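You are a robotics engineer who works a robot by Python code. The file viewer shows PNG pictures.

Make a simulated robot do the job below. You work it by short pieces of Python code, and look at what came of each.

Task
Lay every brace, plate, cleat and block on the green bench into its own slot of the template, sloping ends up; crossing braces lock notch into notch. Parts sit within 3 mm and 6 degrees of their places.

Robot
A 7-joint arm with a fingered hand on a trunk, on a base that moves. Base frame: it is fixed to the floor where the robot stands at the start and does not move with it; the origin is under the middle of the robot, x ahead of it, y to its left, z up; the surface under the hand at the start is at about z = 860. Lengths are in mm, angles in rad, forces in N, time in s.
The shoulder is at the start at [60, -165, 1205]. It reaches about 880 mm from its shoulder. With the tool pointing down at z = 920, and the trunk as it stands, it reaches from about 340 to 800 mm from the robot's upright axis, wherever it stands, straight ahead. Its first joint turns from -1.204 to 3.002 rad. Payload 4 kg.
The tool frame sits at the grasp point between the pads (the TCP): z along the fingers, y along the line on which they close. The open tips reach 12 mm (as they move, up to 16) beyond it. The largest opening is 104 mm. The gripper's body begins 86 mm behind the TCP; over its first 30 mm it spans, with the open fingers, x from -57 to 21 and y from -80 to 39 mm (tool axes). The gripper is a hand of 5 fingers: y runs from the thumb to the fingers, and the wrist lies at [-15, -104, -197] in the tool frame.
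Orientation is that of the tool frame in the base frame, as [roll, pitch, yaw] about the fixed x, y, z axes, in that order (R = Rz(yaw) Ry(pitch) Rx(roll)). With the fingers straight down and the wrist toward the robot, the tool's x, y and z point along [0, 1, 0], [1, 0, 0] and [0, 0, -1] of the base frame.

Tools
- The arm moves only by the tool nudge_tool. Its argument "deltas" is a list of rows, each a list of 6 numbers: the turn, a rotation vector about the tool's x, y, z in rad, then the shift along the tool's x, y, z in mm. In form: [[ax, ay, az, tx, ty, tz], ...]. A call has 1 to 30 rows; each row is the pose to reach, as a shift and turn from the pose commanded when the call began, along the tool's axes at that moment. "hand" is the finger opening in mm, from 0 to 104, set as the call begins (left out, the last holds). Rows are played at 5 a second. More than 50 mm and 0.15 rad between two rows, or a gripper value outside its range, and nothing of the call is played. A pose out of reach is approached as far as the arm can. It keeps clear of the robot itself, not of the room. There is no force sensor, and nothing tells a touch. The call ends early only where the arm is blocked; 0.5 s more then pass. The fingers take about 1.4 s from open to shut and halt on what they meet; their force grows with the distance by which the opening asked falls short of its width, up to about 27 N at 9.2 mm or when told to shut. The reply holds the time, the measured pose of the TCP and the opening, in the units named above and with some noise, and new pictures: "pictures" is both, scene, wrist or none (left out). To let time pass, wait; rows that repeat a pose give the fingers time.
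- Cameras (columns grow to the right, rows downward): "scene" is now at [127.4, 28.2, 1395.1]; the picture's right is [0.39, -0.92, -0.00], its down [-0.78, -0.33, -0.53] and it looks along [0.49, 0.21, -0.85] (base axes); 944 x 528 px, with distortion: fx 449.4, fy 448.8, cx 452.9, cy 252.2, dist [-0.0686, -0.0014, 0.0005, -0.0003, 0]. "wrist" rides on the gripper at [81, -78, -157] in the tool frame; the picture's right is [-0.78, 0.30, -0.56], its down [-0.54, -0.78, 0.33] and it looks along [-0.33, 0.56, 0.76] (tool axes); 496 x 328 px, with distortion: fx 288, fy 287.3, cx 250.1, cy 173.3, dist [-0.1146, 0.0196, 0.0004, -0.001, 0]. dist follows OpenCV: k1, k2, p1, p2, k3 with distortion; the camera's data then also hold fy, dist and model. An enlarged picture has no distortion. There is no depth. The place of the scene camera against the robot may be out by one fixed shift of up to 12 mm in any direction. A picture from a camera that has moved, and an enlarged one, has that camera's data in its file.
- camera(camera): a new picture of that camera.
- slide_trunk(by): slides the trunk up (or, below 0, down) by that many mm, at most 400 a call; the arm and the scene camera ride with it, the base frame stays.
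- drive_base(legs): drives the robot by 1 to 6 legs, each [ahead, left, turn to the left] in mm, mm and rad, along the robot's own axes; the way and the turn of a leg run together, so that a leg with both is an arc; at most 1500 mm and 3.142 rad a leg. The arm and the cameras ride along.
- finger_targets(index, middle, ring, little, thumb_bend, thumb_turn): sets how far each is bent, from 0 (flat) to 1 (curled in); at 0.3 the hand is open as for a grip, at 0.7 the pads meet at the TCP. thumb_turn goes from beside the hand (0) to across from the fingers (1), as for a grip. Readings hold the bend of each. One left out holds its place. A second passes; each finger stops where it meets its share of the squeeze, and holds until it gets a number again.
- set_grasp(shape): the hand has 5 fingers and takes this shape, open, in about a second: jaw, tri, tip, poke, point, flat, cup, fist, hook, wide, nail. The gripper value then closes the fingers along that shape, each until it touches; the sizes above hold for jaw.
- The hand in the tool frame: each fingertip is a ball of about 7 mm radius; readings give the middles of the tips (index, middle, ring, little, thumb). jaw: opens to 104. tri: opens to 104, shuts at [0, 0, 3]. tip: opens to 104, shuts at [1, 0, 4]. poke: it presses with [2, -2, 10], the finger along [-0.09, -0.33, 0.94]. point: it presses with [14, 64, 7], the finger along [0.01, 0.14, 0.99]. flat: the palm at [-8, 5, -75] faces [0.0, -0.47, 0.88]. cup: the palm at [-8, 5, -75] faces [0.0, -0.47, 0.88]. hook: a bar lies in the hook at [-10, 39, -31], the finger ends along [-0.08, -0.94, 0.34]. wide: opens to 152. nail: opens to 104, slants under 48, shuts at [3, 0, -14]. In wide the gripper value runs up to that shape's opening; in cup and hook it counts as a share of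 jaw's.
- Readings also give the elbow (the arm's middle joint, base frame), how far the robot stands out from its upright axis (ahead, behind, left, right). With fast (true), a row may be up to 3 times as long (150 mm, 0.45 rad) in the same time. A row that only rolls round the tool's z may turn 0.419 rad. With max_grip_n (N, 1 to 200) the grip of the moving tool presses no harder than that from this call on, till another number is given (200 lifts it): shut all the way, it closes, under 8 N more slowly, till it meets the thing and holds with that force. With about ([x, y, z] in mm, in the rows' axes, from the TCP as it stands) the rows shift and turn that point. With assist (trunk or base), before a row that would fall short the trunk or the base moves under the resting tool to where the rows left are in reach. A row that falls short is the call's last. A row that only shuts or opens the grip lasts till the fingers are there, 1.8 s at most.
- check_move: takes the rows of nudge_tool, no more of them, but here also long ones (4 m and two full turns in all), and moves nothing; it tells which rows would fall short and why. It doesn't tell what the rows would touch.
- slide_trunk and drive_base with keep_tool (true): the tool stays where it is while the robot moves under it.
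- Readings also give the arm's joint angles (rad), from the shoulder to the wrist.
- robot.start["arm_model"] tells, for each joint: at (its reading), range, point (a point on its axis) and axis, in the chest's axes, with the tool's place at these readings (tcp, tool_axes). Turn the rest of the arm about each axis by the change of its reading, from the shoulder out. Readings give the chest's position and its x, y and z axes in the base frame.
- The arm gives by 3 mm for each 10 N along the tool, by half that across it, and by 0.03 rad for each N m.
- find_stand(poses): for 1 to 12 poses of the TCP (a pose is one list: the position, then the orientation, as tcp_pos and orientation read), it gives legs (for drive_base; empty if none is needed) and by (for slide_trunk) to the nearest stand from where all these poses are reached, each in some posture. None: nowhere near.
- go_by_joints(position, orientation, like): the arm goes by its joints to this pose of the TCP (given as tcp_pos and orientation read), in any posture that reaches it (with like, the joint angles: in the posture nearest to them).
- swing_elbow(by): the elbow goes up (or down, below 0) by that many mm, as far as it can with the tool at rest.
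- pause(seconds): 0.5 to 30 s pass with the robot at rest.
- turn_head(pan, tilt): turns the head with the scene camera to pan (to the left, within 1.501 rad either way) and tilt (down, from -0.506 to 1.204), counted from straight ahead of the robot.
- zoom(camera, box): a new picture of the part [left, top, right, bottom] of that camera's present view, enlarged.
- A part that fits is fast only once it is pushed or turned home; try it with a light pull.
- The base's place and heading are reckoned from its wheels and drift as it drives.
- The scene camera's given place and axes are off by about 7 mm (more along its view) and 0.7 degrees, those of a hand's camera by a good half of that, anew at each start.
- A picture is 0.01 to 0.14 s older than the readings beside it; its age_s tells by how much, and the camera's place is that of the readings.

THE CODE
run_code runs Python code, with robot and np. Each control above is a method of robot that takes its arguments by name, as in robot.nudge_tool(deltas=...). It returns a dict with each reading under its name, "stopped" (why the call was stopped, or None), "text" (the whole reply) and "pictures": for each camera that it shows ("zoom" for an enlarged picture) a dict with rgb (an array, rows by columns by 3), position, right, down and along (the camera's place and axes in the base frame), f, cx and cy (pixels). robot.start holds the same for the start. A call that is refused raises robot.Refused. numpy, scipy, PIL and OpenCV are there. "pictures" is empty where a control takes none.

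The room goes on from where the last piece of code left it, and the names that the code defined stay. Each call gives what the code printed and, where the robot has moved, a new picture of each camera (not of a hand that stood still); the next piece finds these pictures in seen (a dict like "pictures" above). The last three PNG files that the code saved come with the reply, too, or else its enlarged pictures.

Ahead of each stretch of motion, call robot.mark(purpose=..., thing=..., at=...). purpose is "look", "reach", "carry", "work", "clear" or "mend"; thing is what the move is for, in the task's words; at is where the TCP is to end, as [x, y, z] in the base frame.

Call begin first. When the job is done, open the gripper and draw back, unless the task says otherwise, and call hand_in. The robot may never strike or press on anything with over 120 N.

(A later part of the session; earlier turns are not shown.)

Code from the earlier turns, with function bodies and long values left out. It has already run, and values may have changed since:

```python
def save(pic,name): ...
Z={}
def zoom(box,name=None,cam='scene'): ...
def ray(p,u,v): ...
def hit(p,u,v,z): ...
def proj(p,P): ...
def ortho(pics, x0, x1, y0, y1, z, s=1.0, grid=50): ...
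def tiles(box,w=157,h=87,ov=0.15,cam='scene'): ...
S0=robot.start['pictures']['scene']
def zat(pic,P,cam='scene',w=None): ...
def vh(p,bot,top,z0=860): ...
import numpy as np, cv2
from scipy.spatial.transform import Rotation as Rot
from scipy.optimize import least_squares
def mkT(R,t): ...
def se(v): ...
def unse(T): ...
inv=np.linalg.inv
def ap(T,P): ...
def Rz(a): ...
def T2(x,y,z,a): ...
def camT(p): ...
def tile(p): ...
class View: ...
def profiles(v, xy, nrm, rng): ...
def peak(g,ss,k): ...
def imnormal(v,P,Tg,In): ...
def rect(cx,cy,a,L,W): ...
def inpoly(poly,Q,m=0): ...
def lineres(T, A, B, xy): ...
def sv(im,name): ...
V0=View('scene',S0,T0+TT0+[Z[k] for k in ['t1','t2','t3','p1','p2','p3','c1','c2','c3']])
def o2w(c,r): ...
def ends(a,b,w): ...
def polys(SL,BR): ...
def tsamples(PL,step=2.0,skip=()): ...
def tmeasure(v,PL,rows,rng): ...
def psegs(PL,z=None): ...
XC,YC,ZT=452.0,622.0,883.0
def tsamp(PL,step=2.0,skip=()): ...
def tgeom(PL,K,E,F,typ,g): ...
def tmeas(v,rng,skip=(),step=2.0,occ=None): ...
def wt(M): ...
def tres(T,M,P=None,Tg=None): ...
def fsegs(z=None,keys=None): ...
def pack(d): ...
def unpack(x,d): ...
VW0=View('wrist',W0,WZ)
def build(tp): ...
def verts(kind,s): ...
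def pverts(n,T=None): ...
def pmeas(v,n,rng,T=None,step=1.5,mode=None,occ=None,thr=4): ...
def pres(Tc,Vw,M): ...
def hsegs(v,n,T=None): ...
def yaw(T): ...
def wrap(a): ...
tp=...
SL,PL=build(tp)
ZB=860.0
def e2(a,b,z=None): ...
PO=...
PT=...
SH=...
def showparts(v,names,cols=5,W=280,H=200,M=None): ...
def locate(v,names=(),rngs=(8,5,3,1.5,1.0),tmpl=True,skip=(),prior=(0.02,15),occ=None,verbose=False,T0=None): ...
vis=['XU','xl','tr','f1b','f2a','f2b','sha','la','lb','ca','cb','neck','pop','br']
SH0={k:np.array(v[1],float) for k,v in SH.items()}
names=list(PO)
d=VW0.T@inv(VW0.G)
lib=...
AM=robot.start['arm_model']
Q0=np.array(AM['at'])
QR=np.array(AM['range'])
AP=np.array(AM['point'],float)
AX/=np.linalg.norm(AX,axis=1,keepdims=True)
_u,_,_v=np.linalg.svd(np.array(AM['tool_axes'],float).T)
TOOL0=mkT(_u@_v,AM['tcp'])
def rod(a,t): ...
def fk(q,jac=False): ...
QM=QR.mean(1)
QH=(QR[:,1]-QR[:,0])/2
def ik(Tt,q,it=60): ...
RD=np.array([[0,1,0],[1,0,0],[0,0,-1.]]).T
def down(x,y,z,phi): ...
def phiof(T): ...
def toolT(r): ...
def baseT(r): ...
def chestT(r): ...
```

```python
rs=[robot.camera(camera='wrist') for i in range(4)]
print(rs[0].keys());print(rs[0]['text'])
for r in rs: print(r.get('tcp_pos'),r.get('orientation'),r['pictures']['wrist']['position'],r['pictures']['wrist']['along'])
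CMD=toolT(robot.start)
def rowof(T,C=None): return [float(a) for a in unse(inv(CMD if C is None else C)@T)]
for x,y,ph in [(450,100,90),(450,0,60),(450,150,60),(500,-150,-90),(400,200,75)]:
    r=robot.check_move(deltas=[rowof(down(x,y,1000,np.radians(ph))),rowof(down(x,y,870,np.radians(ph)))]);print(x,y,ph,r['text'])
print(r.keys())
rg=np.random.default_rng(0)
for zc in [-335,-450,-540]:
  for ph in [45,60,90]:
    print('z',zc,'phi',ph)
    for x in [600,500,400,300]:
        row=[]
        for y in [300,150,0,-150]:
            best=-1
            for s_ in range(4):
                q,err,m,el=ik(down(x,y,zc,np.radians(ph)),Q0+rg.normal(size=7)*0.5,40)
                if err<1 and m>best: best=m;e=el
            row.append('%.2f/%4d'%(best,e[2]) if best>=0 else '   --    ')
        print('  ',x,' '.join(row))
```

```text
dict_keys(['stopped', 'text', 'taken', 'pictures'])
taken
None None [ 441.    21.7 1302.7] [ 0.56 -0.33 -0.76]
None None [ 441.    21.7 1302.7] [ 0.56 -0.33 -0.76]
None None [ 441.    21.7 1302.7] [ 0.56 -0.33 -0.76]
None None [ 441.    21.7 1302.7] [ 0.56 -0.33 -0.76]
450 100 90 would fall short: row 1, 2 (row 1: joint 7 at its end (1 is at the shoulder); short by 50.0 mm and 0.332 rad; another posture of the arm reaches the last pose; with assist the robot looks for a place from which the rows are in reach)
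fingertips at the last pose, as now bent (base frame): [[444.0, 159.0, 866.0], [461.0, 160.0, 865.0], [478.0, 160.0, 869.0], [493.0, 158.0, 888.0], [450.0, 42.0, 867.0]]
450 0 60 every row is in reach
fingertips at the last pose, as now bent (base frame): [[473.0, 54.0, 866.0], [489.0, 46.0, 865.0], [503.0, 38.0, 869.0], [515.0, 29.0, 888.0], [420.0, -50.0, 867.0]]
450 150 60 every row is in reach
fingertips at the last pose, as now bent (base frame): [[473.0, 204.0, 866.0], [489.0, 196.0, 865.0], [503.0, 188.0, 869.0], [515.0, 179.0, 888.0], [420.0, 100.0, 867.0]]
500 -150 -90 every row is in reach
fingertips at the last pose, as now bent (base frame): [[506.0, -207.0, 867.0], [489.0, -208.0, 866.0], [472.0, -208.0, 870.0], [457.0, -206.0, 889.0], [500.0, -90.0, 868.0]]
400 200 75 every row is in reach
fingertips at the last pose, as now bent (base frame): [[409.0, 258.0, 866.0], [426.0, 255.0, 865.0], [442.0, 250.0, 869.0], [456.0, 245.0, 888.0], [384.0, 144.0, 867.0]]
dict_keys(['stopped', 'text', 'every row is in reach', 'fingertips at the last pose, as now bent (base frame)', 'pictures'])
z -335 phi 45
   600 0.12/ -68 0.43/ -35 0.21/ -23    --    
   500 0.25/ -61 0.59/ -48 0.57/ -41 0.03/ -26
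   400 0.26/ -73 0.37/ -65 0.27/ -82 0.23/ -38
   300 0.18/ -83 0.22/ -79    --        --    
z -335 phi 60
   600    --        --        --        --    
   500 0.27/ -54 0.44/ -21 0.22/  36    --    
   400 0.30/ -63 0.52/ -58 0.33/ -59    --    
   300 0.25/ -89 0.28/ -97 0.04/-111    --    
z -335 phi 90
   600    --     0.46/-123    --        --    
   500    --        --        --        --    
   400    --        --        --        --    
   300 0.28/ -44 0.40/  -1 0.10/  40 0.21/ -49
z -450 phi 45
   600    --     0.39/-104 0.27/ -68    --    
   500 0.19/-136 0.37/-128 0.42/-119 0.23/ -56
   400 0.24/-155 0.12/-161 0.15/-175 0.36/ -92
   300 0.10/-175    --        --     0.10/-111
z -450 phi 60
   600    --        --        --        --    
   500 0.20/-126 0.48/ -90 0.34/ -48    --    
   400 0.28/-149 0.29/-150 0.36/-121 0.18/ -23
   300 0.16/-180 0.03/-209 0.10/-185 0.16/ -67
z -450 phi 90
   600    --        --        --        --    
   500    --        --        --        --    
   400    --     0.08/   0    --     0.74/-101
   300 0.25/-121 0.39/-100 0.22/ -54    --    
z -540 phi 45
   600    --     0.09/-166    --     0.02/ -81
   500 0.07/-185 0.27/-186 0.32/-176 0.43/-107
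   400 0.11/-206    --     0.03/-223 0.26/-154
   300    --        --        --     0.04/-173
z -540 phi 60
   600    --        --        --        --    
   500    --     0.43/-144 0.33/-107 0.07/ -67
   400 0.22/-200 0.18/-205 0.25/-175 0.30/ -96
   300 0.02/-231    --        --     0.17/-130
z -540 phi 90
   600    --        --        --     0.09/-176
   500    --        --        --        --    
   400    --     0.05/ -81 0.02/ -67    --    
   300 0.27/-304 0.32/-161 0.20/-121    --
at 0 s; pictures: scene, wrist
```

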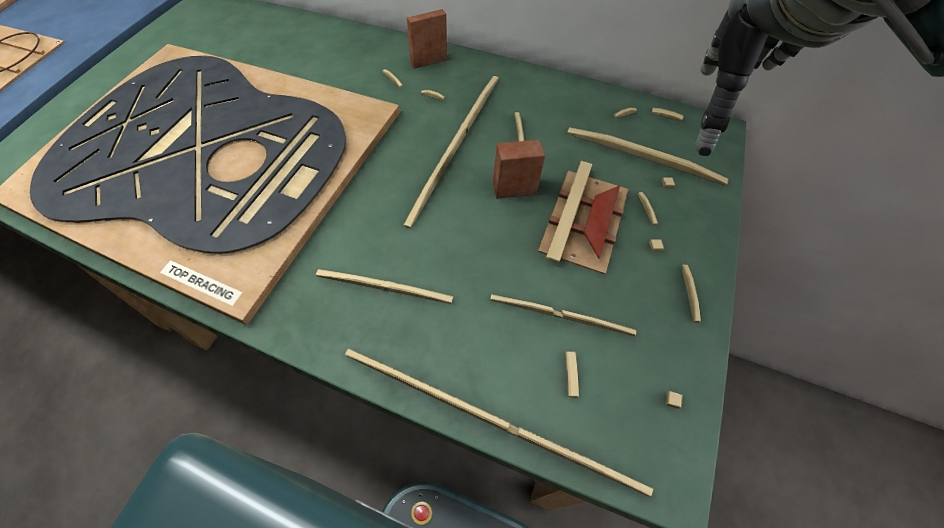

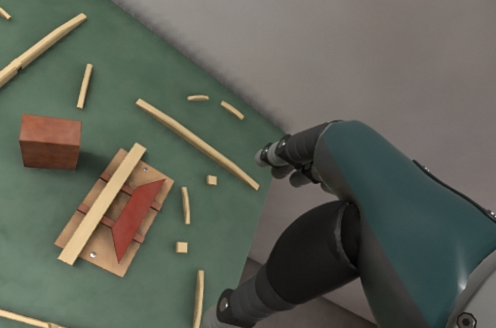

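```python
lib=r'''
LOG=[]
def note(r,what=''):
    global R_,CMD
    R_=r;CMD=toolT(r);LOG.append((what,{k:v for k,v in r.items() if k not in('pictures','text')}))
    if r.get('stopped'): print('STOPPED',r['stopped'])
    return r
def brief(r=None):
    r=r or R_;T=toolT(r);q=np.array(r['joint angles'])
    print('t',r['time'],'tcp',T[:3,3],'phi %.2f'%np.degrees(phiof(T)),'tilt',np.degrees(T[:2,2]),'open',r['opening'],'margin %.2f'%np.minimum(q-QR[:,0],QR[:,1]-q).min(),'base',r['robot x, y, heading'],'chest z',r['chest position'][2])
def path(ways,C=None,v=45.,w=0.135,blend=25.,ease=True):
    # poses along a polyline of poses with rounded corners, eased at both ends
    C=CMD if C is None else C;Ts=[C]+list(ways);P=[];RV=[]
    from scipy.spatial.transform import Slerp
    d=[max(np.linalg.norm(b[:3,3]-a[:3,3])/v,np.linalg.norm(unse(inv(a)@b)[:3])/w,1e-3) for a,b in zip(Ts,Ts[1:])]
    s=np.r_[0,np.cumsum(d)];tot=s[-1];sl=Slerp(s,Rot.from_matrix([T[:3,:3] for T in Ts]));pos=np.array([T[:3,3] for T in Ts])
    n=max(1,int(np.ceil(tot+(1.2 if ease and tot>0.6 else 0))))
    sp=np.ones(n)
    if ease and n>=3: sp[0]=0.55;sp[-1]=0.4
    u=np.cumsum(sp)/sp.sum()*tot;out=[]
    for x in u:
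        h=min(blend/v,x,tot-x);xs=np.clip(x+np.linspace(-h,h,7),0,tot)
        out.append(mkT(sl(min(x,tot)).as_matrix(),[np.interp(xs,s,pos[:,k]).mean() for k in range(3)]))
    return out
def play(Ts,what='',check=True,**kw):
    rows=[rowof(T) for T in Ts]
    if check:
        c=robot.check_move(deltas=rows)
        if 'every row is in reach' not in c['text']: raise RuntimeError(c['text'])
    r=note(robot.nudge_tool(deltas=rows,**kw),what);LOG[-1][1]['want']=Ts[-1]
    e=unse(inv(Ts[-1])@toolT(r));print('err rot',(e[:3]*1000).round(1),'pos',e[3:]);brief(r);return r
def go(ways,what='',v=45.,w=0.135,blend=25.,**kw): return play(path(ways,v=v,w=w,blend=blend),what,**kw)
VIEWS=[]
def snap(cam,boxes=()):
    p=robot.camera(camera=cam)['pictures'][cam];v=View(cam,p);v.r=LOG[-1][1];v.k=len(LOG)-1;v.stand=STAND
    for b in boxes: v.add(zoom(b,cam=cam))
    return v
def grid(box,nx,ny,ov=0.12):
    l,t,r,b=box;w=(r-l)/(nx-(nx-1)*ov);h=(b-t)/(ny-(ny-1)*ov)
    return [[int(l+i*w*(1-ov)),int(t+j*h*(1-ov)),int(l+i*w*(1-ov)+w),int(t+j*h*(1-ov)+h)] for i in range(nx) for j in range(ny)]
'''
open('lib6.py','w').write(lib);exec(lib)
STAND=0
note(robot.start,'start')
for v in (V0,VW0): v.r=LOG[0][1];v.k=0;v.stand=0
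robot.mark(purpose='reach',thing='cleat',at=[560,-107,855])
r=note(robot.set_grasp(shape='nail'),'nail');print(r['text'])
r=go([down(550,-95,1010,np.radians(-45))],'way in',hand=26);print(r['text'])
```

```text
time: 0.9
tcp_pos: [518.6, -60.0, 1147.6]
orientation: [-3.14, -0.002, 1.571]
opening: 98.5
shape: nail
bend: [0.31, 0.9, 0.93, 0.92, 0.3, 0.97]
fingertips: [[0.2, 57.6, 1.6], [-9.2, -3.9, -42.2], [-24.5, -6.4, -52.3], [-36.7, -9.4, -54.6], [0.6, -58.8, 2.6]]
joint angles: [1.552, 0.642, -1.091, 2.004, -2.035, 1.813, -1.965]
elbow: [344.8, -352.9, 1211.2]
trunk travel left (down, up): [-700.0, 210.0]
robot x, y, heading: [-1.2, -1.2, 0.005]
stands out: [586.0, 240.0, 240.0, 432.0]
chest position: [3.4, -2.8, 1205.5]
chest axes: [[1.0, 0.0, -0.0026], [0.0, 1.0, 0.0022], [0.0026, -0.0022, 1.0]]
head pan, tilt: [0.401, 1.007]
err rot [-2.6 -0.   3.4] pos [ 1.34 -2.33 -0.3 ]
t 4.0 tcp [ 549.3  -92.4 1010.3] phi -45.19 tilt [ 0.1  -0.11] open 26.4 margin 0.13 base [-1.2, -1.2, 0.005] chest z 1207.5
time: 4.0
tcp_pos: [549.3, -92.4, 1010.3]
orientation: [3.139, 0.0, 0.782]
opening: 26.4
shape: nail
bend: [0.71, 0.93, 0.95, 0.96, 0.5, 1.0]
fingertips: [[1.9, 19.8, -13.5], [-8.6, -4.2, -46.6], [-25.2, -6.5, -56.2], [-37.6, -7.9, -61.5], [1.6, -20.0, -15.5]]
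joint angles: [1.574, 0.567, -1.571, 1.871, -2.152, 1.878, -1.141]
elbow: [358.0, -333.2, 1210.1]
joints allow a turn about the tool's z of: [4.538, -1.571]
trunk travel left (down, up): [-700.0, 210.0]
robot x, y, heading: [-1.2, -1.2, 0.005]
stands out: [600.0, 240.0, 240.0, 394.0]
chest position: [4.0, -2.4, 1207.5]
chest axes: [[1.0, 0.0, -0.0029], [0.0, 1.0, 0.0019], [0.0029, -0.0019, 1.0]]
head pan, tilt: [0.401, 1.007]
at 4 s; pictures: scene, wrist
```

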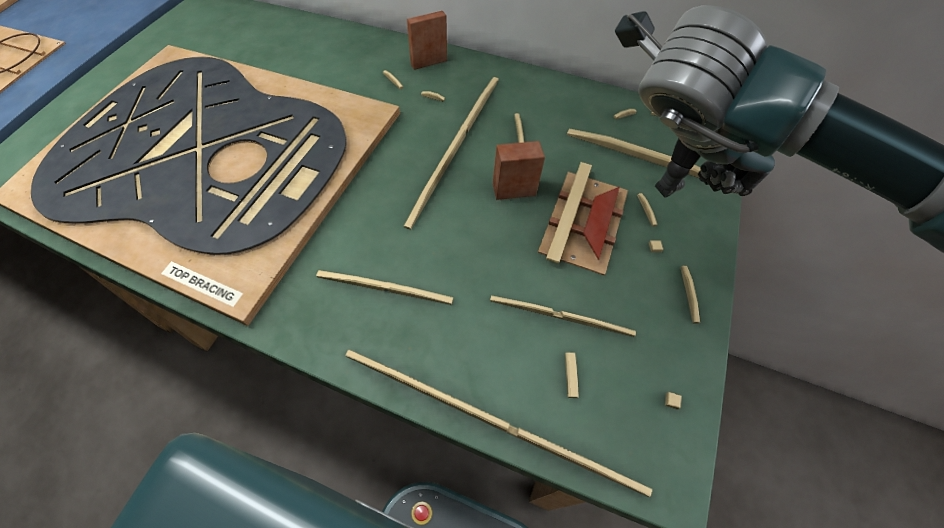

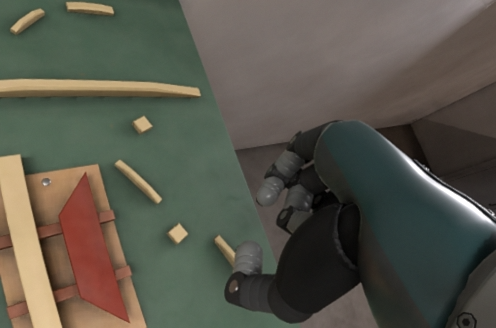

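```python
VW1=snap('wrist',grid([0,0,310,328],2,3)+[[215,175,315,290]])
VW1.T=VW0.T@inv(VW0.G)@VW1.G
print(locate(VW1,['tr','f1b','f2b','sha','ca','cb','pop','br'],tmpl=False,verbose=True,rngs=(6,4,2,1.2,0.8)))
print('given',VW1.G[:3,3]-VW0.G[:3,3],'seen',VW1.T[:3,3]-VW0.T[:3,3])
d=VW1.T@inv(VW1.G);print(np.degrees(unse(d)[:3]),VW1.T[:3,3]-VW1.G[:3,3])
print(unse(inv(toolT(VW1.r))@VW1.G),unse(inv(toolT(VW0.r))@VW0.G))
VS1=snap('scene',[[620,130,777,217]])
tips=ap(toolT(R_),np.array(R_['fingertips']))
Tw=VW1.T;VW1.T=VW1.G
a=VW1.crop(tips[[0,4]].mean(0),45,700,700,pts=[(VW1.n(tips)[0],(255,0,0))]);VW1.T=Tw
b=VS1.crop(tips[[0,4]].mean(0),60,700,700,pts=[(VS1.n(tips)[0],(255,0,0))])
sv(np.hstack([a,b]),'a.png')
```

```text
6 509 0.27 0.95
4 539 0.26 0.97
2 557 0.23 0.98
1.2 561 0.19 0.99
0.8 563 0.19 0.99
(563, 0.19, 0.99)
given [ 110.9   -1.3 -136.7] seen [ 108.17   -2.26 -133.14]
[ 0.02 -0.1  -0.04] [-7.11 -8.39 -8.46]
[  -0.67    0.67    2.51   81.33  -77.8  -155.9 ] [  -0.68    0.67    2.51   82.13  -77.53 -154.81]
at 4 s; pictures: a.png
```

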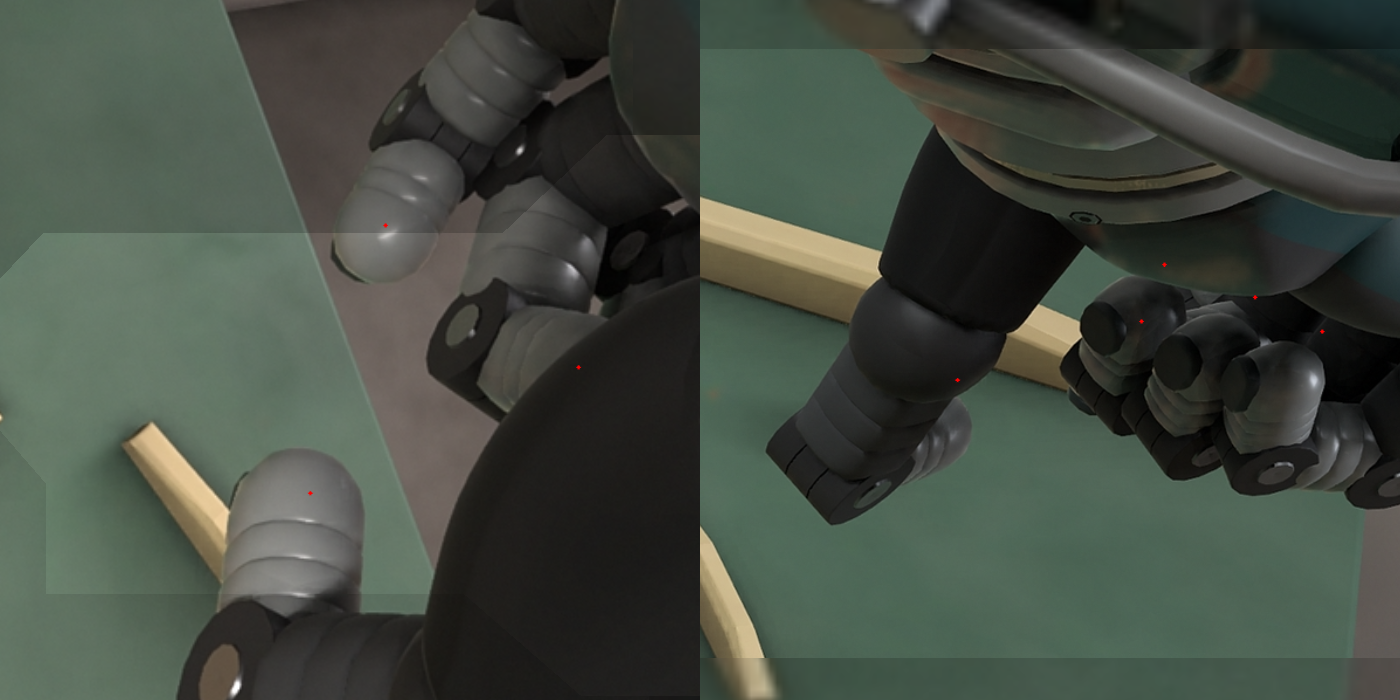

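```python
lib=r'''
def rescale(s):
    global XC,YC,ZT,SL,PL
    o=np.array([0,0,ZB]);f=lambda p:o+(p-o)*s
    XC*=s;YC*=s;ZT=ZB+(ZT-ZB)*s
    for k in tp:
        a=np.array(tp[k],float);m=np.full(len(a),s)
        if k in('X','x'): m[0]=1
        if k in('f1','f2','l'): m[2]=1
        tp[k]=a*m
    SL,PL=build(tp)
    for k in SH: SH[k][1]=np.array(SH[k][1])*s
    for n in PO: PO[n][:3,3]=f(PO[n][:3,3])
    for v in VIEWS: v.T[:3,3]=f(v.T[:3,3])
CAL=dict(w=np.zeros(6),s=np.zeros(6),sh=np.zeros(3),z=np.zeros(3));WB={0:np.zeros(3)}
def TWB(st=None,cal=None,wb=None):
    cal=cal or CAL;b=(wb or WB)[STAND if st is None else st]
    return mkT(Rot.from_rotvec([cal['z'][1],cal['z'][2],0]).as_matrix(),[0,0,cal['z'][0]])@T2(b[0],b[1],0,b[2])
def predict(v,cal=None,wb=None):
    cal=cal or CAL;G=v.G.copy()
    if v.cam=='scene': G[:3,3]+=baseT(v.r)[:3,:3]@cal['sh']
    return TWB(v.stand,cal,wb)@G@se(cal['w' if v.cam=='wrist' else 's'])
def calib(fit_scale=True,views=None,verbose=True):
    global CAL
    vs=views or VIEWS;sts=sorted(set(v.stand for v in vs));c0={k:CAL[k].copy() for k in CAL};n=len(pack(c0))
    def dec(x): return unpack(x[:n],c0),{s:x[n+3*i:n+3*i+3] for i,s in enumerate(sts)},x[-1]
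    def one(v,cal,wb,s):
        T=v.T.copy();T[:3,3]=[0,0,ZB]+(T[:3,3]-[0,0,ZB])*s;P=predict(v,cal,wb)
        # compare at a point near the work
        k=190. if v.cam=='wrist' else 620.
        return np.r_[Rot.from_matrix(P[:3,:3]@T[:3,:3].T).as_rotvec(),ap(P,[0,0,k])-ap(T,[0,0,k])]
    def res(x):
        cal,wb,s=dec(x);r=[one(v,cal,wb,s)/([.0012]*3+[.5]*3)*getattr(v,'w',1) for v in vs]
        r+=[cal['w']/([.005]*3+[2.5]*3),cal['s']/([.01]*3+[5,5,8]),cal['sh']/7,cal['z']/[8,.001,.001],[(s-1)/(0.05 if fit_scale else 1e-6)]]
        return np.concatenate(r)
    r=least_squares(res,np.r_[pack(c0),np.concatenate([WB[s] for s in sts]),1.],x_scale='jac',loss='soft_l1',f_scale=2)
    CAL,wb,s=dec(r.x);WB.update(wb)
    if verbose:
        print('scale',round(s,4))
        for k in 'ws': print(k,(CAL[k][:3]*1000).round(1),CAL[k][3:])
        print('sh',CAL['sh'],'z',CAL['z']*[1,1000,1000])
        for v in vs[-14:]: e=one(v,CAL,WB,s);print(v.cam,v.k,v.stand,(e[:3]*1000).round(1),e[3:])
    return s
'''
open('lib7.py','w').write(lib);exec(lib)
VIEWS=[V0,VW0,VW1]
s=calib();rescale(s);print(WB,ZT,XC,YC)
for k in SH: print(k,SH[k][1])
VS1.T=predict(VS1)
tw=ap(TWB()@toolT(R_),np.array(R_['fingertips']))
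a=VW1.crop(tw[[0,4]].mean(0),45,700,700,pts=[(VW1.n(tw)[0],(255,0,0))])
b=VS1.crop(tw[[0,4]].mean(0),60,700,700,pts=[(VS1.n(tw)[0],(255,0,0))])
sv(np.hstack([a,b]),'a.png')
```

```text
scale 1.0262
w [ 1.8 -1.1  1.9] [-0.55 -0.99  0.97]
s [ 5.9 -3.2 -1.7] [-0.79 -0.67 -8.67]
sh [-2.47  0.64  6.17] z [0.19 0.26 0.33]
scene 0 0 [-0.   0.1 -0. ] [ 0.01 -0.   -0.03]
wrist 0 0 [-1.   0.1  0.5] [ 0.01 -0.05  0.12]
wrist 2 0 [ 0.6 -0.6 -0.5] [-0.02  0.05 -0.09]
{0: array([ 5.46, -6.81, -0.  ])} 883.6028702415354 463.84771083365126 638.3037082710865
XL [390.64   8.43  14.79   4.91  70.9    1.85   2.84]
XU [389.61  11.03  14.94   5.25  70.63   1.85   2.86]
xl [194.91   6.12  11.53   5.76  58.1    1.54   0.41]
xu [196.16   7.63  11.34   3.94  58.77   1.63   3.04]
tr [275.97  13.36  15.6    4.26  69.85   2.51   3.4 ]
f1 [62.    7.03 10.24  5.07 18.73  1.53  2.33]
f2 [46.21  6.88  9.77  4.8  13.69  0.97  3.08]
sh [55.49 12.14  7.27  4.44 16.39  1.49  1.41]
l [87.72  8.03 11.9   4.99 26.    1.48  2.35]
c [15.86 16.01  6.84]
neck [64.16 34.03 85.92]
tail [71.88 18.1  98.37]
pop [196.58  18.96   4.92]
br [73.4  36.72 31.8   3.2 ]
at 4 s; pictures: a.png
```

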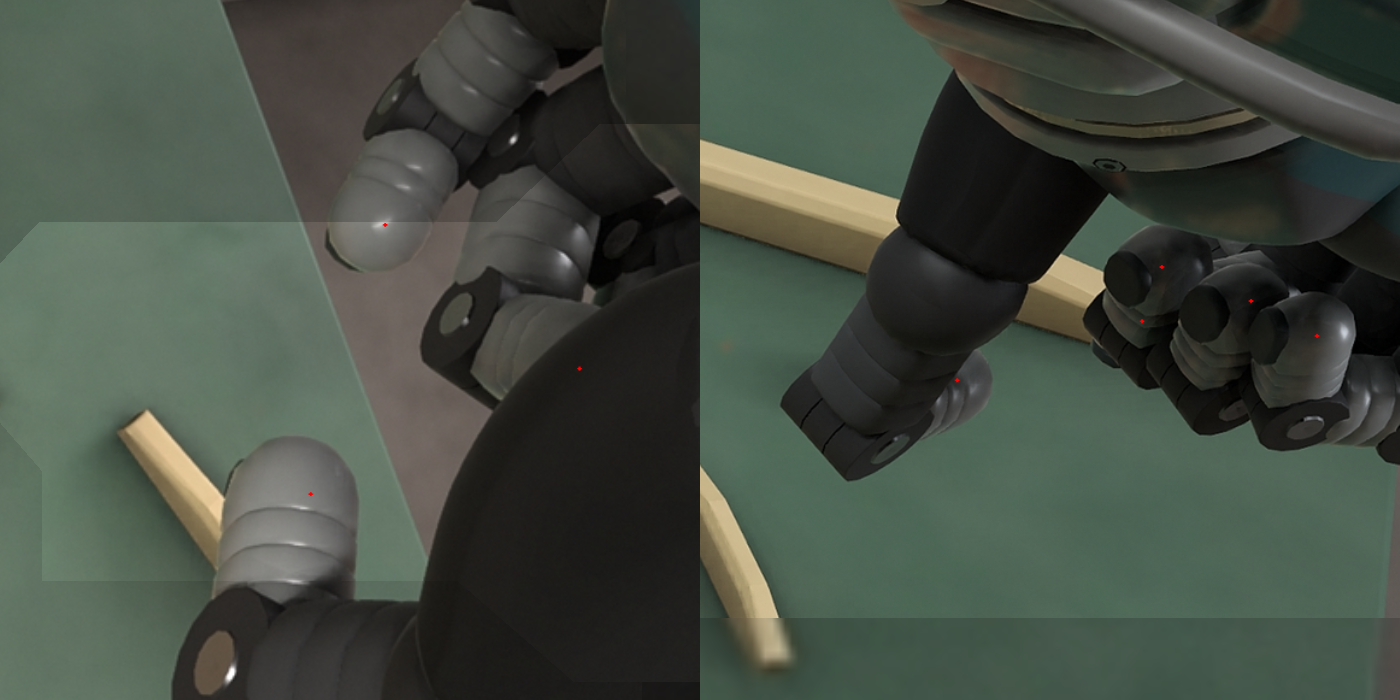

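```python
def toolW(): return TWB()@CMD
def W2B(T): return inv(TWB())@T
def grasp_pose(n,phi_near,z,along=0.,pin=(2.3,0.)):
    a=yaw(PO[n]);per=np.pi/2 if PT[n]=='c' else np.pi
    phi=a+np.pi/2;phi+=np.round((np.radians(phi_near)-phi)/per)*per
    c=ap(PO[n],[along,0,0]);return down(c[0],c[1],z,phi)@T2(-pin[0],-pin[1],0,0)
Tg_=grasp_pose('cb',-67,875)
r=go([W2B(Tg_@T2(0,0,-40,0)),W2B(Tg_)],'pre cb')
VW2=snap('wrist',grid([0,0,310,328],2,3)+[[200,175,300,270]])
VW2.T=predict(VW2);Tp=VW2.T.copy()
print(locate(VW2,['tr','f1b','f2b','sha','ca','cb','lb'],tmpl=False,verbose=True,rngs=(3,2,1.2,0.8)))
VIEWS.append(VW2);s=calib()
VS2=snap('scene',[[590,190,747,277]]);VS2.T=predict(VS2)
tw=ap(toolW(),np.array(R_['fingertips']));print(R_['fingertips'],tw,PO['cb'][:3,3])
a=VW2.crop(tw[[0,4]].mean(0),45,700,700,pts=[(VW2.n(tw)[0],(255,0,0))],segs=[(hsegs(VW2,'cb'),(0,255,255))])
b=VS2.crop(tw[[0,4]].mean(0),60,700,700,pts=[(VS2.n(tw)[0],(255,0,0))],segs=[(hsegs(VS2,'cb'),(0,255,255))])
sv(np.hstack([a,b]),'a.png')
```

```text
err rot [-1.2 -1.2 -4.9] pos [-0.84  0.79  0.53]
t 5.5 tcp [ 565.8 -105.9  874.5] phi -66.62 tilt [-0.02 -0.11] open 26.4 margin 0.28 base [-1.2, -1.2, 0.005] chest z 1207.6
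3 177 0.3 0.94
2 179 0.32 0.99
1.2 183 0.26 0.98
0.8 186 0.26 0.98
(186, 0.26, 0.98)
scale 0.9951
w [ 1.2 -0.9  2. ] [ 0.48 -0.47  1.78]
s [ 5.7 -2.4 -0.9] [-0.28 -0.91 -7.73]
sh [-1.45 -0.03  5.92] z [-1.63  0.58  0.24]
scene 0 0 [-0.  0. -0.] [ 0.01  0.   -0.03]
wrist 0 0 [-1.   0.3  1.2] [ 0.1  -0.07  0.29]
wrist 2 0 [ 0.9 -0.3  0.2] [-0.39  0.32 -0.61]
wrist 3 0 [-0.6 -0.2 -1.4] [ 0.27 -0.24  0.29]
[[1.9, 19.8, -13.5], [-8.6, -4.2, -46.6], [-25.2, -6.5, -56.2], [-37.6, -7.9, -61.5], [1.6, -20.0, -15.5]] [[ 578.73 -129.52  886.18]
 [ 559.59 -111.61  919.27]
 [ 543.44 -116.07  928.89]
 [ 531.51 -119.7   934.2 ]
 [ 562.66  -93.1   888.15]] [ 574.01 -111.6   860.  ]
at 5 s; pictures: scene, wrist, a.png
```

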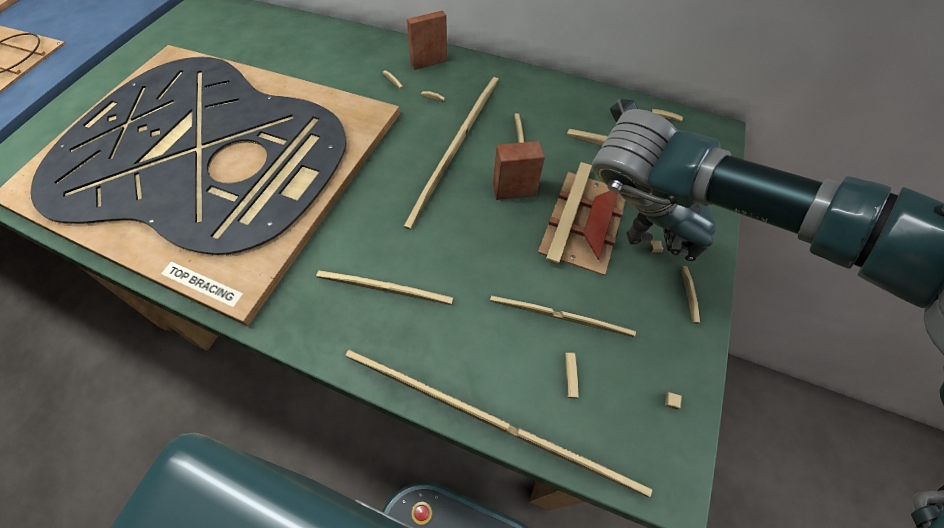

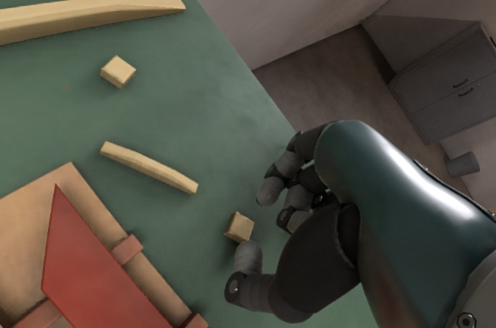

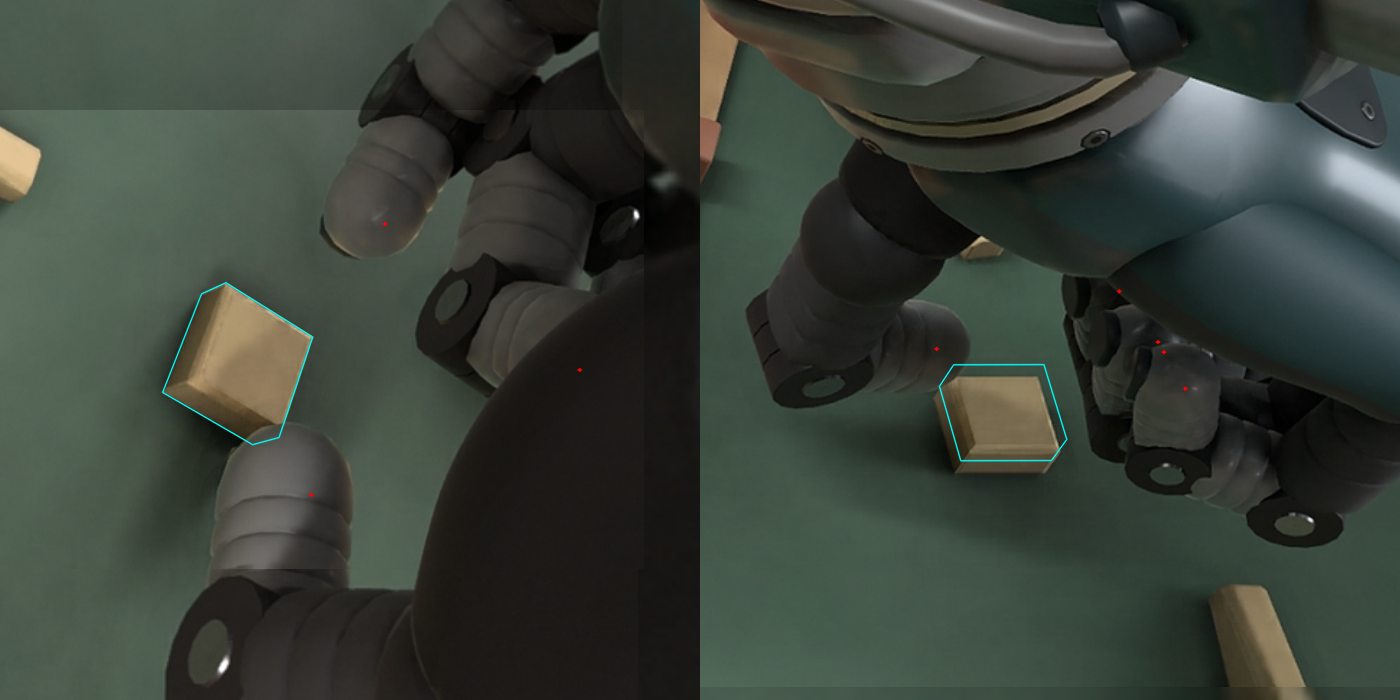

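```python
for v in (VW0,VW1,VW2):
    d=unse(inv(toolT(v.r))@v.G);print((d[:3]*1000).round(1),d[3:], 'fk', unse(inv(chestT(v.r)@fk(v.r['joint angles'])[0])@v.G)[3:])
TCg=se(np.mean([unse(inv(toolT(v.r))@v.G) for v in (VW0,VW1,VW2)],0))
TC=TCg@se(CAL['w'])
obs=np.array([VW2.uncrop(374,207),VW2.uncrop(283,491)]);ft=np.array(R_['fingertips'])[[0,4]]
Q=ap(inv(TC),ft);print('tip offsets in cam (mm)',(obs-Q[:,:2]/Q[:,2:])*Q[:,2:])
off=((obs-Q[:,:2]/Q[:,2:])*Q[:,2:]).mean(0)
TC=TC@T2(-off[0],-off[1],0,0)
def toolV(v): return v.T@inv(TC)
Tn=toolV(VW2);print('tool by camera',Tn[:3,3],np.degrees(phiof(Tn)),np.degrees(Tn[:2,2]),'by reading',toolW()[:3,3])
print('cleat in tool',ap(inv(Tn),PO['cb'][:3,3]))
```

```text
[-676.1  673.4 2505.2] [  82.13  -77.53 -154.81] fk [  79.3   -74.67 -153.98]
[-673.1  670.3 2507.2] [  81.33  -77.8  -155.9 ] fk [  82.35  -75.05 -154.49]
[-670.6  672.5 2509. ] [  81.68  -78.44 -156.81] fk [  82.78  -74.99 -154.88]
tip offsets in cam (mm) [[-0.12 -0.18]
 [-1.96  1.31]]
tool by camera [ 572.07 -110.39  873.21] -66.58044061203297 [0.08 0.03] by reading [ 569.12 -112.11  872.67]
cleat in tool [ 1.28  1.88 13.22]
at 5 s; pictures: none, as the robot has not moved
```

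```python
def rel(Tnow,Twant): return CMD@inv(Tnow)@Twant
Tg_=grasp_pose('cb',-67,854.0,pin=(1.8,0))
r=go([rel(Tn,Tg_)],'down cb',v=12)
print(R_['fingertips'])
VW3=snap('wrist',grid([0,0,310,328],2,3)+[[200,175,300,270]])
VW3.T=predict(VW3)
print(locate(VW3,['tr','f1b','ca','cb'],tmpl=False,rngs=(3,2,1.2,0.8),prior=(0.002,3)))
Tn=toolV(VW3);print('tool by camera',Tn[:3,3],np.degrees(phiof(Tn)),np.degrees(Tn[:2,2]),'by reading',toolW()[:3,3])
print('cleat in tool',ap(inv(Tn),PO['cb'][:3,3]))
VS3=snap('scene',[[590,200,747,287]]);VS3.T=predict(VS3)
a=VW3.crop(PO['cb'][:3,3],35,700,700,segs=[(hsegs(VW3,'cb'),(0,255,255))])
b=VS3.crop(PO['cb'][:3,3],50,700,700)
sv((255*(np.hstack([a,b])/255.)**0.7).astype(np.uint8),'a.png')
```

```text
err rot [0.9 1.4 1.3] pos [ 0.03 -0.71  0.09]
t 6.4 tcp [ 565.8 -107.2  855.2] phi -67.08 tilt [-0.04 -0.05] open 26.4 margin 0.30 base [-1.2, -1.2, 0.005] chest z 1207.6
[[1.9, 19.8, -13.5], [-8.6, -4.2, -46.6], [-25.2, -6.5, -56.2], [-37.6, -7.9, -61.5], [1.6, -20.0, -15.5]]
(128, 0.13, 1.0)
tool by camera [ 571.63 -111.66  854.38] -67.00375484897923 [-0.07  0.09] by reading [ 569.12 -113.4   853.37]
cleat in tool [ 2.21  0.86 -5.62]
at 6 s; pictures: scene, wrist, a.png
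```

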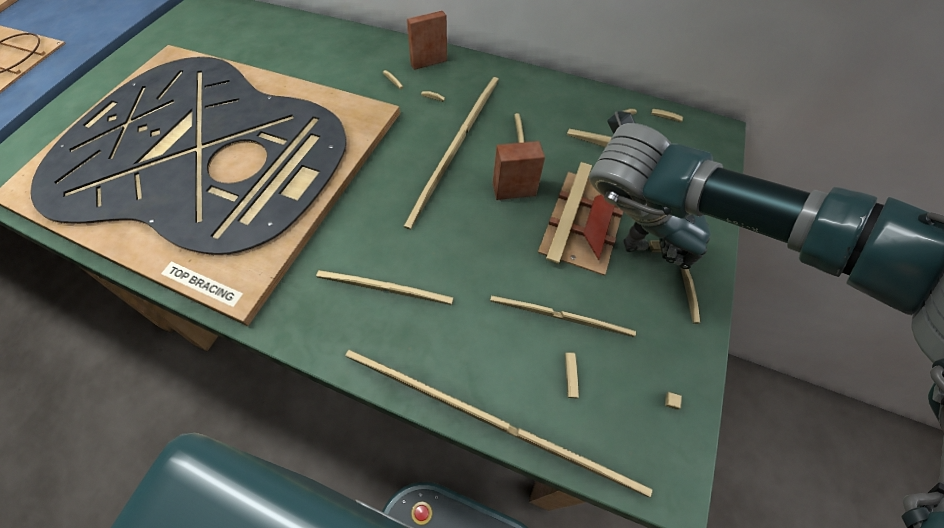

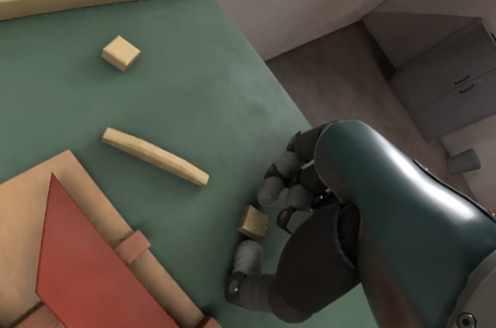

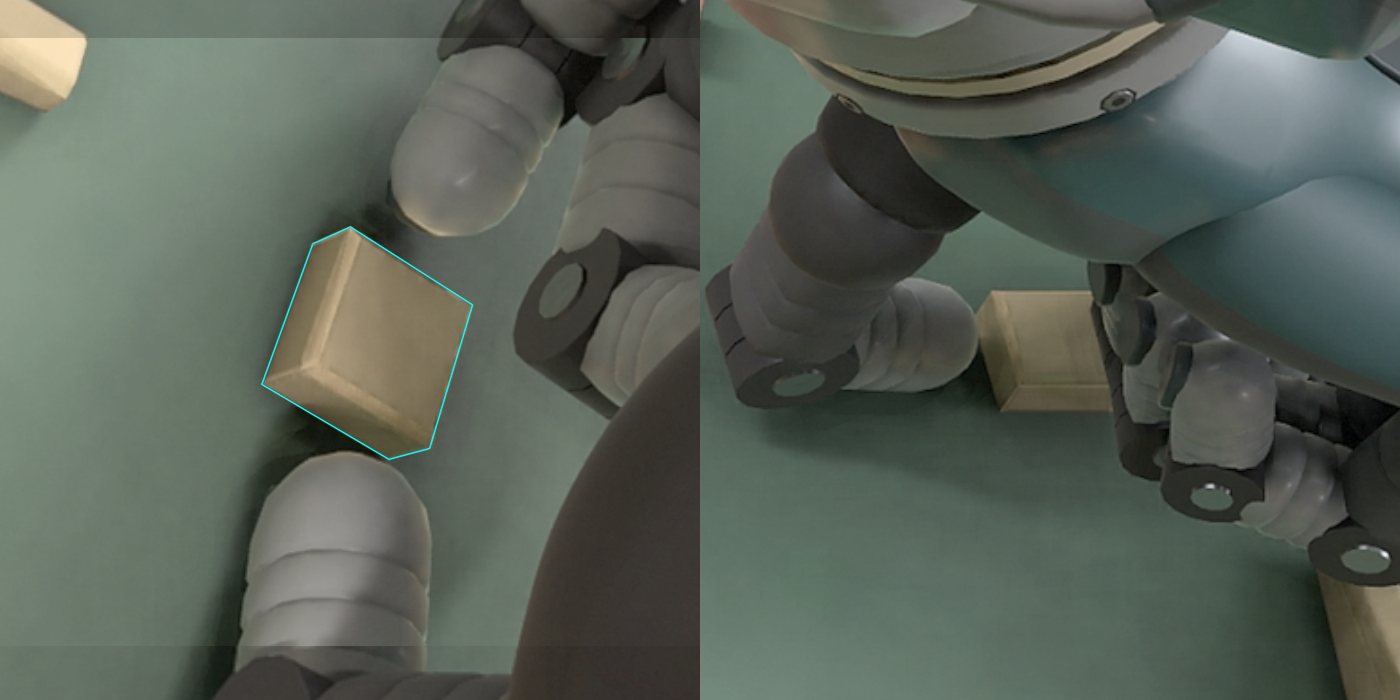

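```python
ow=VW3.uncrop(340,542);oi=VW3.uncrop(460,167);os_=VS3.uncrop(221,335);print(VW3.last,VS3.last)
for b in grid([20,45,360,265],2,2)+[[300,200,620,380],[380,60,640,210]]: VS3.add(zoom(b))
Tp=VS3.T.copy()
print(locate(VS3,['XL','XU','xl','xu','shb','cc','neck','f1a','f2a'],rngs=(4,2,1.2,0.8),verbose=True))
print(unse(inv(Tp)@VS3.T)*[1000,1000,1000,1,1,1])
def triang(obs):
    A=np.zeros((3,3));b=np.zeros(3)
    for v,xy in obs:
        d=v.T[:3,:3]@np.r_[xy,1];d/=np.linalg.norm(d);Mx=np.eye(3)-np.outer(d,d);A+=Mx;b+=Mx@v.T[:3,3]
    X=np.linalg.solve(A,b);return X,[np.linalg.norm(v.n(X)[0]-xy)*v.n(X)[1] for v,xy in obs]
X,e=triang([(VW3,ow),(VS3,os_)]);print(X,e,'in tool',ap(inv(Tn),X))
print('radius',90/VW3.last[1]*VW3.n(X)[1],57/VS3.last[1]*VS3.n(X)[1])
```

```text
(array([0.  , 0.18]), np.float64(1828.773880319884), 700, 700) (array([ 0.46, -0.01]), np.float64(4584.669335562188), 700, 700)
4 2281 0.51 0.9
2 2289 0.37 0.94
1.2 2252 0.33 0.97
0.8 2251 0.33 0.97
(2251, 0.33, 0.97)
[-0.44 -0.01  0.02  0.21 -2.17 -2.15]
[565.04 -92.69 868.63] [np.float64(0.3495506325643727), np.float64(0.37001082463335927)] in tool [  1.34 -20.07 -14.21]
radius 8.119421917000832 8.07463012270955
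at 6 s; pictures: 135_zoom.png, 136_zoom.png, 137_zoom.png
```

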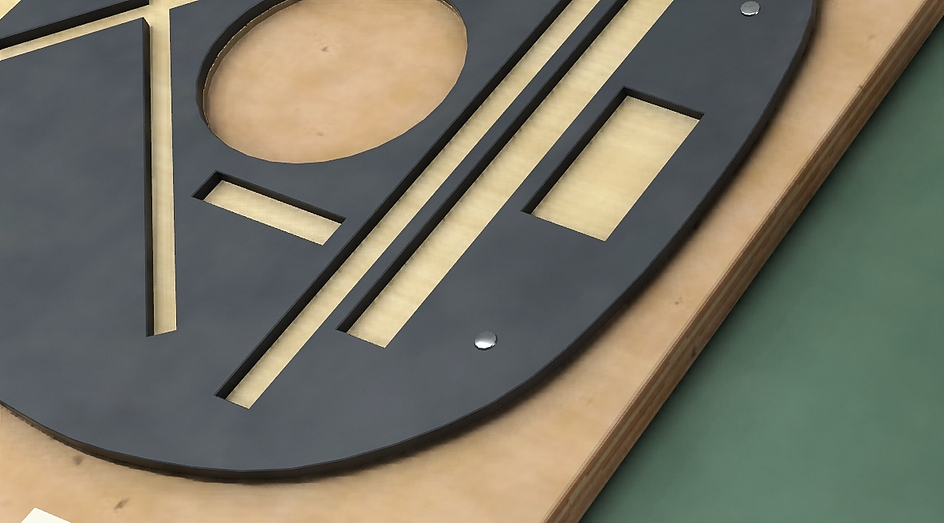

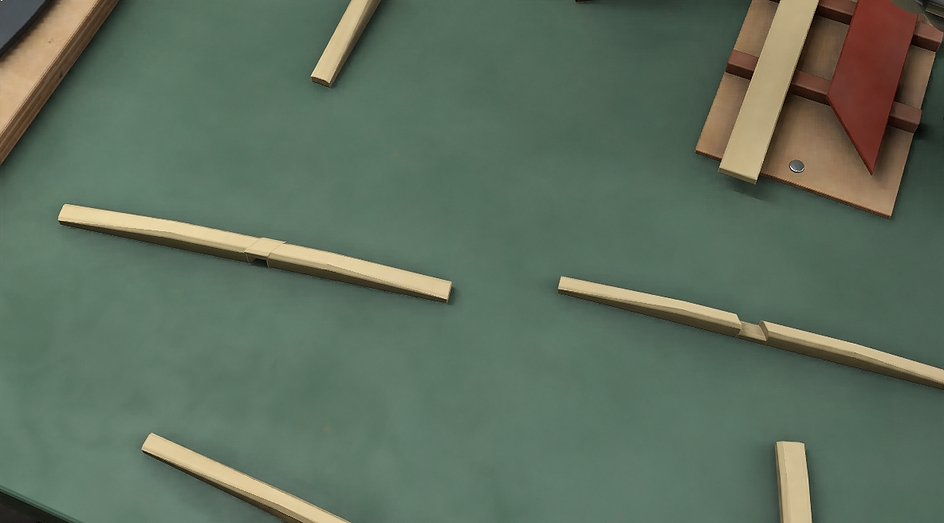

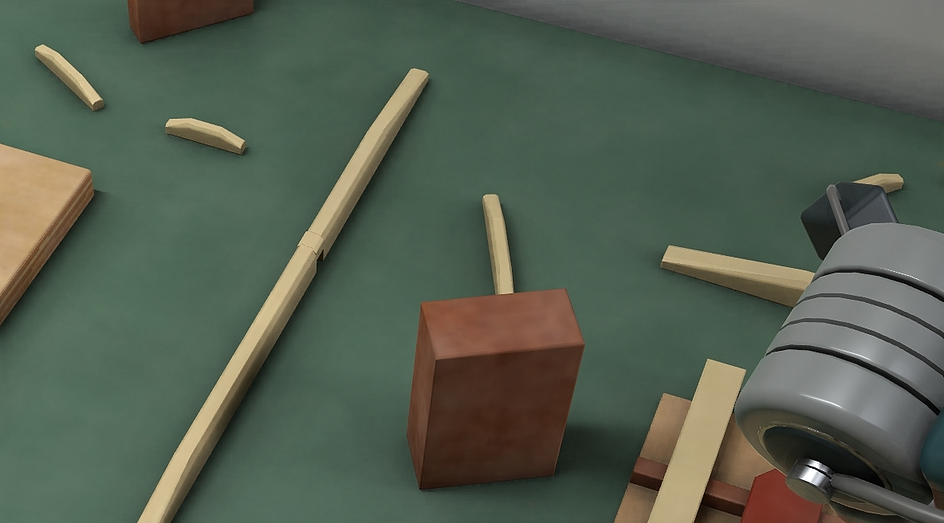

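```python
VIEWS+= [VS3]
r=play([CMD@T2(0,0.5,0.8,0)],'shut',hand=0,max_grip_n=5)
print(R_['fingertips'],R_['bend'])
VW4=snap('wrist',grid([0,0,310,328],1,2)+[[200,175,300,270]]);VW4.T=VW3.T.copy()
print(locate(VW4,['tr','f1b','ca'],tmpl=False,rngs=(3,2,1.2,0.8),prior=(0.002,3)))
Tn=toolV(VW4);print('tool by camera',Tn[:3,3],np.degrees(phiof(Tn)),np.degrees(Tn[:2,2]))
VS4=snap('scene',[[590,200,747,287]]);VS4.T=VS3.T
a=VW4.crop(PO['cb'][:3,3],35,700,700,segs=[(hsegs(VW4,'cb'),(0,255,255))])
b=VS4.crop(PO['cb'][:3,3],50,700,700)
sv((255*(np.hstack([a,b])/255.)**0.7).astype(np.uint8),'a.png')
```

```text
err rot [-0. -0. -0.] pos [ 0.  -0.5 -0.5]
t 7.9 tcp [ 565.8 -107.2  854.9] phi -67.08 tilt [-0.04 -0.05] open 11.9 margin 0.31 base [-1.2, -1.2, 0.005] chest z 1207.6
[[2.9, 11.8, -13.8], [-8.2, -4.0, -52.8], [-25.0, -7.0, -59.9], [-36.4, -8.0, -65.4], [3.1, -14.7, -14.6]] [0.74, 0.97, 0.98, 0.99, 0.5, 1.0]
(110, 0.23, 0.97)
tool by camera [ 571.81 -111.91  853.16] -67.07236727227101 [-0.1   0.06]
at 8 s; pictures: scene, wrist, a.png
```

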